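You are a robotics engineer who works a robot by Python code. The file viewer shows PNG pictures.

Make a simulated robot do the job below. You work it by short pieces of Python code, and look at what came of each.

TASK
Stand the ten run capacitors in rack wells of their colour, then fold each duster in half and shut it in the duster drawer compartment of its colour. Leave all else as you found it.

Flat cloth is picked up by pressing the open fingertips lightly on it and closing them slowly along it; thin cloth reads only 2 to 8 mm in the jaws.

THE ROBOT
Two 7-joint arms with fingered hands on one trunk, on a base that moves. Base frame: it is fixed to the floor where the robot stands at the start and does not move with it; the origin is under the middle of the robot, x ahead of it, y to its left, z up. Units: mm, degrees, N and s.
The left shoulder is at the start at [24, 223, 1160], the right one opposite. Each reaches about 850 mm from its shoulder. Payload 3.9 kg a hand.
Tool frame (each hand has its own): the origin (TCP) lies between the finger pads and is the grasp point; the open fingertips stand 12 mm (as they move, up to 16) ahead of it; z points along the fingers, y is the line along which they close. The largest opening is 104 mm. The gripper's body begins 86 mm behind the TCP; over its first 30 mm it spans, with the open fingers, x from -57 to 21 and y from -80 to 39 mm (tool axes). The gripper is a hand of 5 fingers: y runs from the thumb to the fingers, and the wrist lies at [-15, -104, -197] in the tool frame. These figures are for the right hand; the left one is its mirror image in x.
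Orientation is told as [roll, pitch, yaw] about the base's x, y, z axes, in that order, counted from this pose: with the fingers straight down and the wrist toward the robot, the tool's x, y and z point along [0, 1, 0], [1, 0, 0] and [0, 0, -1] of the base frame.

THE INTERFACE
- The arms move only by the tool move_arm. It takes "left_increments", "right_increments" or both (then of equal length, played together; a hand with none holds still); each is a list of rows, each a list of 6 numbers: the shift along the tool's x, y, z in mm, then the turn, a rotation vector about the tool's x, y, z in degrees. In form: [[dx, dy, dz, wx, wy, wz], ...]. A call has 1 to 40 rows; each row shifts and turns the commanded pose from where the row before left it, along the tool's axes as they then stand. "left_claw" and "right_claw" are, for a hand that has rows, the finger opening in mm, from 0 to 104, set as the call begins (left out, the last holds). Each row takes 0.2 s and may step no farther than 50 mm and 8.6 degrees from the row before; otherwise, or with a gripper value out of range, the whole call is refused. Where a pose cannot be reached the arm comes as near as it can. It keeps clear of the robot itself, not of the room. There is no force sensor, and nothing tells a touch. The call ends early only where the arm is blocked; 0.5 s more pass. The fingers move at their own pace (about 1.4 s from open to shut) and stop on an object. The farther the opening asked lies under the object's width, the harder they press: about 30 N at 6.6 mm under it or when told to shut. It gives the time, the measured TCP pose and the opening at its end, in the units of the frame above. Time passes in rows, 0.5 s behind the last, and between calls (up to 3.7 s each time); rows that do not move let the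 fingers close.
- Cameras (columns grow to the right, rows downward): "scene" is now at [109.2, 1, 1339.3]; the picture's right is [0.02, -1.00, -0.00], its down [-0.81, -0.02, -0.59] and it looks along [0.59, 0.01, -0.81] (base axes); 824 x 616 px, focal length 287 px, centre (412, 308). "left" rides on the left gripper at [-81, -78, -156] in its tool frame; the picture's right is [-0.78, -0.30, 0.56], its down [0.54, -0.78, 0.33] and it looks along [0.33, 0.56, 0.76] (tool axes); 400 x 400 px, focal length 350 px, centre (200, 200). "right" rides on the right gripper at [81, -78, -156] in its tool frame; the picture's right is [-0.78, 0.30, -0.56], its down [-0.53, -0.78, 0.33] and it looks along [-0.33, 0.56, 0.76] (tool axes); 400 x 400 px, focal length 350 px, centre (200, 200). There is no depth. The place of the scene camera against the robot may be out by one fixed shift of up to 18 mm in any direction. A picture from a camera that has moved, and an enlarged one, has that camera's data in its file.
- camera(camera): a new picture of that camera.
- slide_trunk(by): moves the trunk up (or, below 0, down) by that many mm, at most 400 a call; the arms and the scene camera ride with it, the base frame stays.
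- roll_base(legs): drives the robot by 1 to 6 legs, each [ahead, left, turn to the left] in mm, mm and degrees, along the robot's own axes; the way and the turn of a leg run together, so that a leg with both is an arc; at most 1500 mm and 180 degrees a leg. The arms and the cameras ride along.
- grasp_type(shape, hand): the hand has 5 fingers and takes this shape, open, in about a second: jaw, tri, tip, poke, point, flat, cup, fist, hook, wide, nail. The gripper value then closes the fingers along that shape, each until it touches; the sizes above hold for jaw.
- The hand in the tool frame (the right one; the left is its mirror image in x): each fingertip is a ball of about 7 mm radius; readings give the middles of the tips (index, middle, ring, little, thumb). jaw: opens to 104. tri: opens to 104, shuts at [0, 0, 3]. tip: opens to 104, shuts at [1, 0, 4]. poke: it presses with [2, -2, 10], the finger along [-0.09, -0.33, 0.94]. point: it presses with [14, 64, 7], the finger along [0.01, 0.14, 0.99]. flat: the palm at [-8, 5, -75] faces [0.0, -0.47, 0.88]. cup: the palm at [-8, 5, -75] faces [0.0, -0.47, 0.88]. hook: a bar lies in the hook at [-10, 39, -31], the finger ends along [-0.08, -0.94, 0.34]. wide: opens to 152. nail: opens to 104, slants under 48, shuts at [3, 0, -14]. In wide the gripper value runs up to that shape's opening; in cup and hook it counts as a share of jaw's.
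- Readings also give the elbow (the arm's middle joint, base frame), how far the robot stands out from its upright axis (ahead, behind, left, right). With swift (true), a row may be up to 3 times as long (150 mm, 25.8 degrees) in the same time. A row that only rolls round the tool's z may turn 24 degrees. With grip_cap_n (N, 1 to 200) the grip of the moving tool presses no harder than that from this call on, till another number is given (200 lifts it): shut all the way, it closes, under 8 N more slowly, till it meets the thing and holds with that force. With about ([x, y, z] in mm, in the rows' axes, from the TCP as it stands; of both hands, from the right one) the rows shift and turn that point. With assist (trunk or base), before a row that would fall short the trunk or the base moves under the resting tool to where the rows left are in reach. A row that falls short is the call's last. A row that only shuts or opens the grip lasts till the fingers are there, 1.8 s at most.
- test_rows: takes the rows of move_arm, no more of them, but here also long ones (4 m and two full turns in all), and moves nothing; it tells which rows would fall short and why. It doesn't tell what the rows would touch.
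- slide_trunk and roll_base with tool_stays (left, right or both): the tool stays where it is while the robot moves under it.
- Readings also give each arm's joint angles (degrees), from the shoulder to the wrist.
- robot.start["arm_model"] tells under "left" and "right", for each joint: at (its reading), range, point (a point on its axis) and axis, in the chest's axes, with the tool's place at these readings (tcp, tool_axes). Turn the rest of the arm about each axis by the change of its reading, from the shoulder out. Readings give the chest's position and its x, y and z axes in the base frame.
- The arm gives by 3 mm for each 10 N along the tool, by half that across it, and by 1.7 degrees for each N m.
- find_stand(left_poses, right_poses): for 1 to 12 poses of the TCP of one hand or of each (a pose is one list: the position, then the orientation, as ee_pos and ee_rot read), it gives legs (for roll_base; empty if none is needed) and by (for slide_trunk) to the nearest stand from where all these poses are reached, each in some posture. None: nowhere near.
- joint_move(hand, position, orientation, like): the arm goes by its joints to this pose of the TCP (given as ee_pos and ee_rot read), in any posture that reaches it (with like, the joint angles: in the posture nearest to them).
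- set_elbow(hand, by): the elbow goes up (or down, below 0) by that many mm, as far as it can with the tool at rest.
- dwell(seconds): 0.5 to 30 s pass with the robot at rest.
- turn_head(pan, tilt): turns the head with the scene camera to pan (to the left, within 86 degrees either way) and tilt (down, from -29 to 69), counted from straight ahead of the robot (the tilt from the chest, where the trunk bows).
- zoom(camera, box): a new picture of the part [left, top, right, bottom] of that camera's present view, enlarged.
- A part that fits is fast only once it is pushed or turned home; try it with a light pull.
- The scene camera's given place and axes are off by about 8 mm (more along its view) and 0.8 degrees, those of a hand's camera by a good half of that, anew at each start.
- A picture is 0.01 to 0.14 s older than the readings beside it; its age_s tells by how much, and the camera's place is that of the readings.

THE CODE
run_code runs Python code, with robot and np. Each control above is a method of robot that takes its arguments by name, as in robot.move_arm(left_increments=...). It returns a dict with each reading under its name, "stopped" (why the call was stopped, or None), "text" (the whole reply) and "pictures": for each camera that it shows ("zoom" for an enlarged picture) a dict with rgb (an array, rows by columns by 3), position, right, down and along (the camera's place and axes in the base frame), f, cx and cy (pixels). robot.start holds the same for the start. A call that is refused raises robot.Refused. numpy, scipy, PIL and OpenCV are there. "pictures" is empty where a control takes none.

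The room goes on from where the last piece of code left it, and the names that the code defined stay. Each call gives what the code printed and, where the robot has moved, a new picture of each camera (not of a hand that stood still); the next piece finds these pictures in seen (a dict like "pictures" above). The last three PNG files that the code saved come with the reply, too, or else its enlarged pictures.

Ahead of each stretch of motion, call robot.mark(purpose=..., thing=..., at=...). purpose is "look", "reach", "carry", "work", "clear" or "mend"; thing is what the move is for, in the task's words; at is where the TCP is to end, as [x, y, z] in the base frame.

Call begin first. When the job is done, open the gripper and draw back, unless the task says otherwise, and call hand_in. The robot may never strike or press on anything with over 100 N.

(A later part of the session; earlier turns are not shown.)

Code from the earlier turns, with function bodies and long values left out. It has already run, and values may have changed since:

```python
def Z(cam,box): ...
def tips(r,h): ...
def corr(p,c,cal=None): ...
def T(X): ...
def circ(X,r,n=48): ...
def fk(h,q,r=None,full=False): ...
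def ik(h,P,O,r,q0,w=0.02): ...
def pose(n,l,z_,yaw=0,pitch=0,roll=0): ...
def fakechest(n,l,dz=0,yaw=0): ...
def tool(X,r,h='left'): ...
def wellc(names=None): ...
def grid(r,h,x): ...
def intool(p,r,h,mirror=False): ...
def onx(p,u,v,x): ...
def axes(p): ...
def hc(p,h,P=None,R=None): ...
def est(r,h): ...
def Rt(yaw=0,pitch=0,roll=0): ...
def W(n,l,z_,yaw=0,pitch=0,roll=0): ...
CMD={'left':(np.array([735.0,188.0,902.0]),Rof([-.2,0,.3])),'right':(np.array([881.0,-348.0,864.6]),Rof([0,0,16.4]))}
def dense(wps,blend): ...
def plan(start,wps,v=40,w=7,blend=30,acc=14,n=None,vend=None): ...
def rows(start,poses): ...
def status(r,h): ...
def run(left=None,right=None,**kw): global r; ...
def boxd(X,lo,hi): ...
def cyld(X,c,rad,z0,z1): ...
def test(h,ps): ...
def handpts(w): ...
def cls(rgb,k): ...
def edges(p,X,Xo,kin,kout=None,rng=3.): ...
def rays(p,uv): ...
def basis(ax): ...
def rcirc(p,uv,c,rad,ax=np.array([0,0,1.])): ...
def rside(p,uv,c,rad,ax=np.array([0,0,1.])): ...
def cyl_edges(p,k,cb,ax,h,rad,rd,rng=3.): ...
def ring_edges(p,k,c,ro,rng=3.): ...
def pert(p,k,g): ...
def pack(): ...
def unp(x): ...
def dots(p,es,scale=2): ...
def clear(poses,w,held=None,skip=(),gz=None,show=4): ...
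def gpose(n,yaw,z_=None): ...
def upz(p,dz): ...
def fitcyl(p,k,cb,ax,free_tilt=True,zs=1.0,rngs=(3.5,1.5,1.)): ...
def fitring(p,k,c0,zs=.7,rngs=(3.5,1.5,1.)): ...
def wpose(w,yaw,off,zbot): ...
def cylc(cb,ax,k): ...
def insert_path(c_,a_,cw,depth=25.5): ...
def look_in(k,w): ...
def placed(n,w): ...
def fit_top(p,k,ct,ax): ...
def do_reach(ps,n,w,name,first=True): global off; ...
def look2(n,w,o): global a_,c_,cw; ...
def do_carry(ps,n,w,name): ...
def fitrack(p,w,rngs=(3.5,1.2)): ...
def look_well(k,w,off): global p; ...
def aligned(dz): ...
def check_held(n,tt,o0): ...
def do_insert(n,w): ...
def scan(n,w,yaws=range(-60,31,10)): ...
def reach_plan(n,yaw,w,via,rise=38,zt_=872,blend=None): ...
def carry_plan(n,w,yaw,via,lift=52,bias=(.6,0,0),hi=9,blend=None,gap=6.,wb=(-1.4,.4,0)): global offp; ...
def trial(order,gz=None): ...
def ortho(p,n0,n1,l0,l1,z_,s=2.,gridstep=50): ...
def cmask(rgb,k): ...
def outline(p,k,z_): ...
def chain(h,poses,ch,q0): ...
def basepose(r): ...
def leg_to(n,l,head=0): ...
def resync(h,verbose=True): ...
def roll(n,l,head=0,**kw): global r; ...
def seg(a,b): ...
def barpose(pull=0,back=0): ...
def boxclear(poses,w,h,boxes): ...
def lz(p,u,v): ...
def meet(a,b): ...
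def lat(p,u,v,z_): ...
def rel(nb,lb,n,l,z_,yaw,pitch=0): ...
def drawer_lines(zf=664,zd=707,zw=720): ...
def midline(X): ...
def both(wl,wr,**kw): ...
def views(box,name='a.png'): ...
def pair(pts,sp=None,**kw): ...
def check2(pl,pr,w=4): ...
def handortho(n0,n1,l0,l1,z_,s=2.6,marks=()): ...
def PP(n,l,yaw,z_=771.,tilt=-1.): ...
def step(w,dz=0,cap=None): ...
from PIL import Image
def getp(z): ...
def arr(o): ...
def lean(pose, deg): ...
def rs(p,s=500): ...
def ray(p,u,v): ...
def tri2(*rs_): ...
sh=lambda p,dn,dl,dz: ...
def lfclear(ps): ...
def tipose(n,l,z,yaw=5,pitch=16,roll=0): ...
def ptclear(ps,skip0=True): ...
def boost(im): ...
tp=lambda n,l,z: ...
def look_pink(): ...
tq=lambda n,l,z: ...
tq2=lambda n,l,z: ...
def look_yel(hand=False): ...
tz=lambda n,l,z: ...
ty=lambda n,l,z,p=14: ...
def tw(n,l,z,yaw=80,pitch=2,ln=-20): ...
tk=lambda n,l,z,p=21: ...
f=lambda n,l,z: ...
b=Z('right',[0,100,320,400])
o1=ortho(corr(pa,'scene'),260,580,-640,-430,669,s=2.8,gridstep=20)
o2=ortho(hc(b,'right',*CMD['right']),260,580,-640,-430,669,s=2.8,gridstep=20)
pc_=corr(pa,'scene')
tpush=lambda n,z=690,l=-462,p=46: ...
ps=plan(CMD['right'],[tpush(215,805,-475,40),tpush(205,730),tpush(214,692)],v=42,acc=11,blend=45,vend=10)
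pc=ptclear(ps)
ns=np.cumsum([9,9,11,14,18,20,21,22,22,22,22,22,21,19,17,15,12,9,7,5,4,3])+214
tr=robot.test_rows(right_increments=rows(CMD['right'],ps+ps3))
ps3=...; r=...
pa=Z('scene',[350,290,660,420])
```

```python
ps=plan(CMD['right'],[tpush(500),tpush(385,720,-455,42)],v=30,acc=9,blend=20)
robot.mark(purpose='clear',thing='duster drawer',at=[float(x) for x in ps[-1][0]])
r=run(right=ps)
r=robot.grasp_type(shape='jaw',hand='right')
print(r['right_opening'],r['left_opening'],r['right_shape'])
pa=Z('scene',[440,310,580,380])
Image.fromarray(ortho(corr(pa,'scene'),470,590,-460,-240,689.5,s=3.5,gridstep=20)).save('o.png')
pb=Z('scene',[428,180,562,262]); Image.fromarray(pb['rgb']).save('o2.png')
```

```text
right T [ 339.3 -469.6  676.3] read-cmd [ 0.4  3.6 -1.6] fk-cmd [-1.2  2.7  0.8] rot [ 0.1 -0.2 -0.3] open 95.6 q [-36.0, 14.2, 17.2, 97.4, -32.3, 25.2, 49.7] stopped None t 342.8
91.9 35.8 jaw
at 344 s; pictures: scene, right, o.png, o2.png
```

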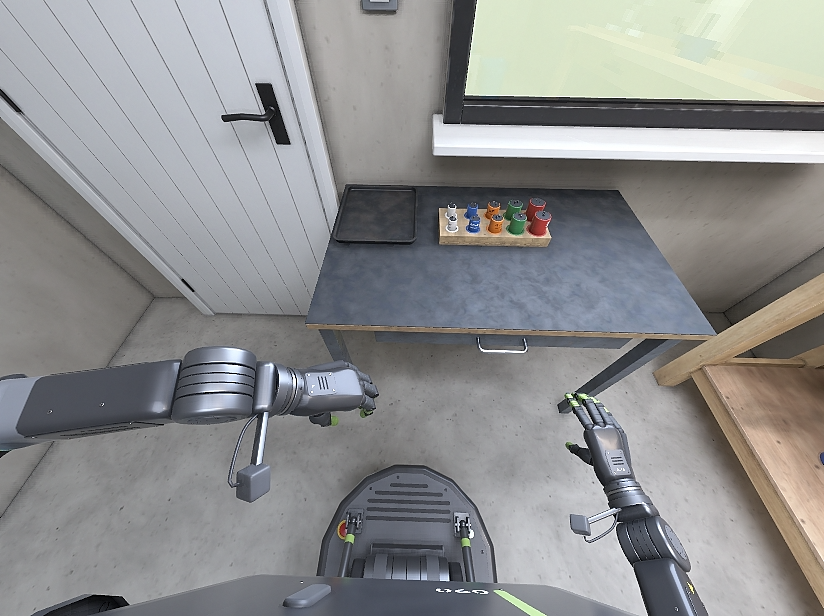

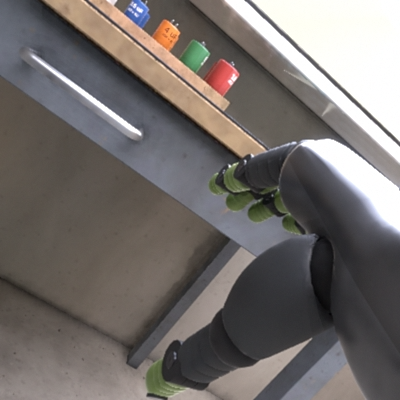

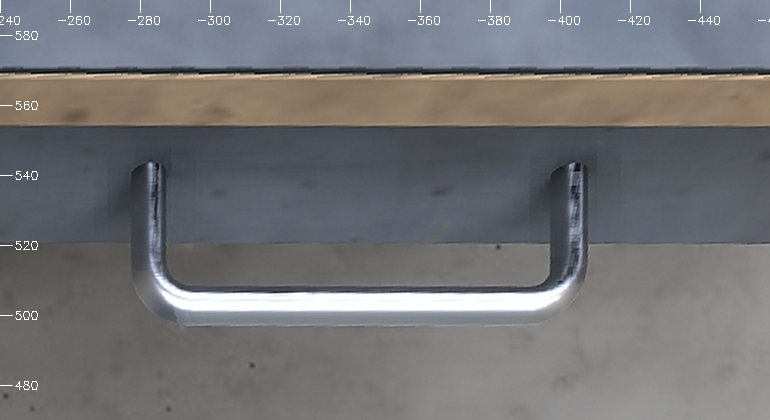

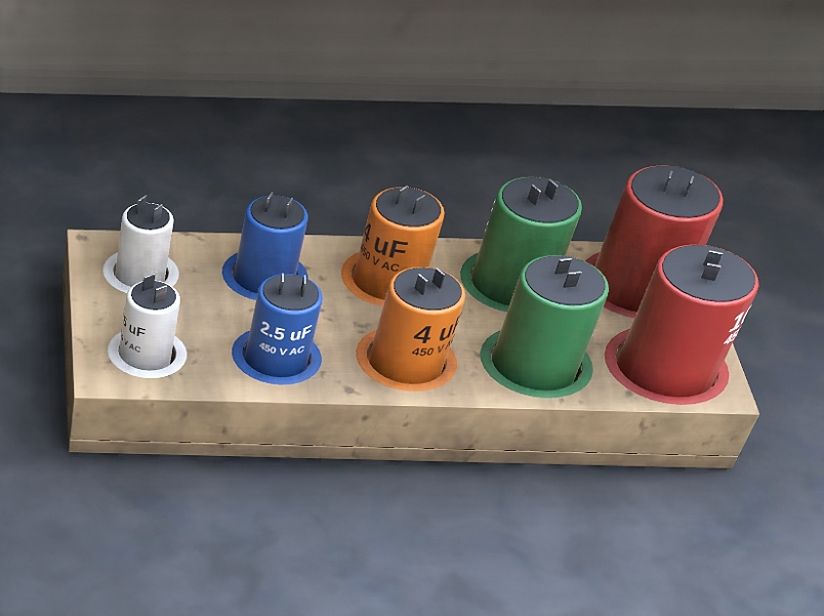

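Request:
hand_in()

```text
Handed in.
```

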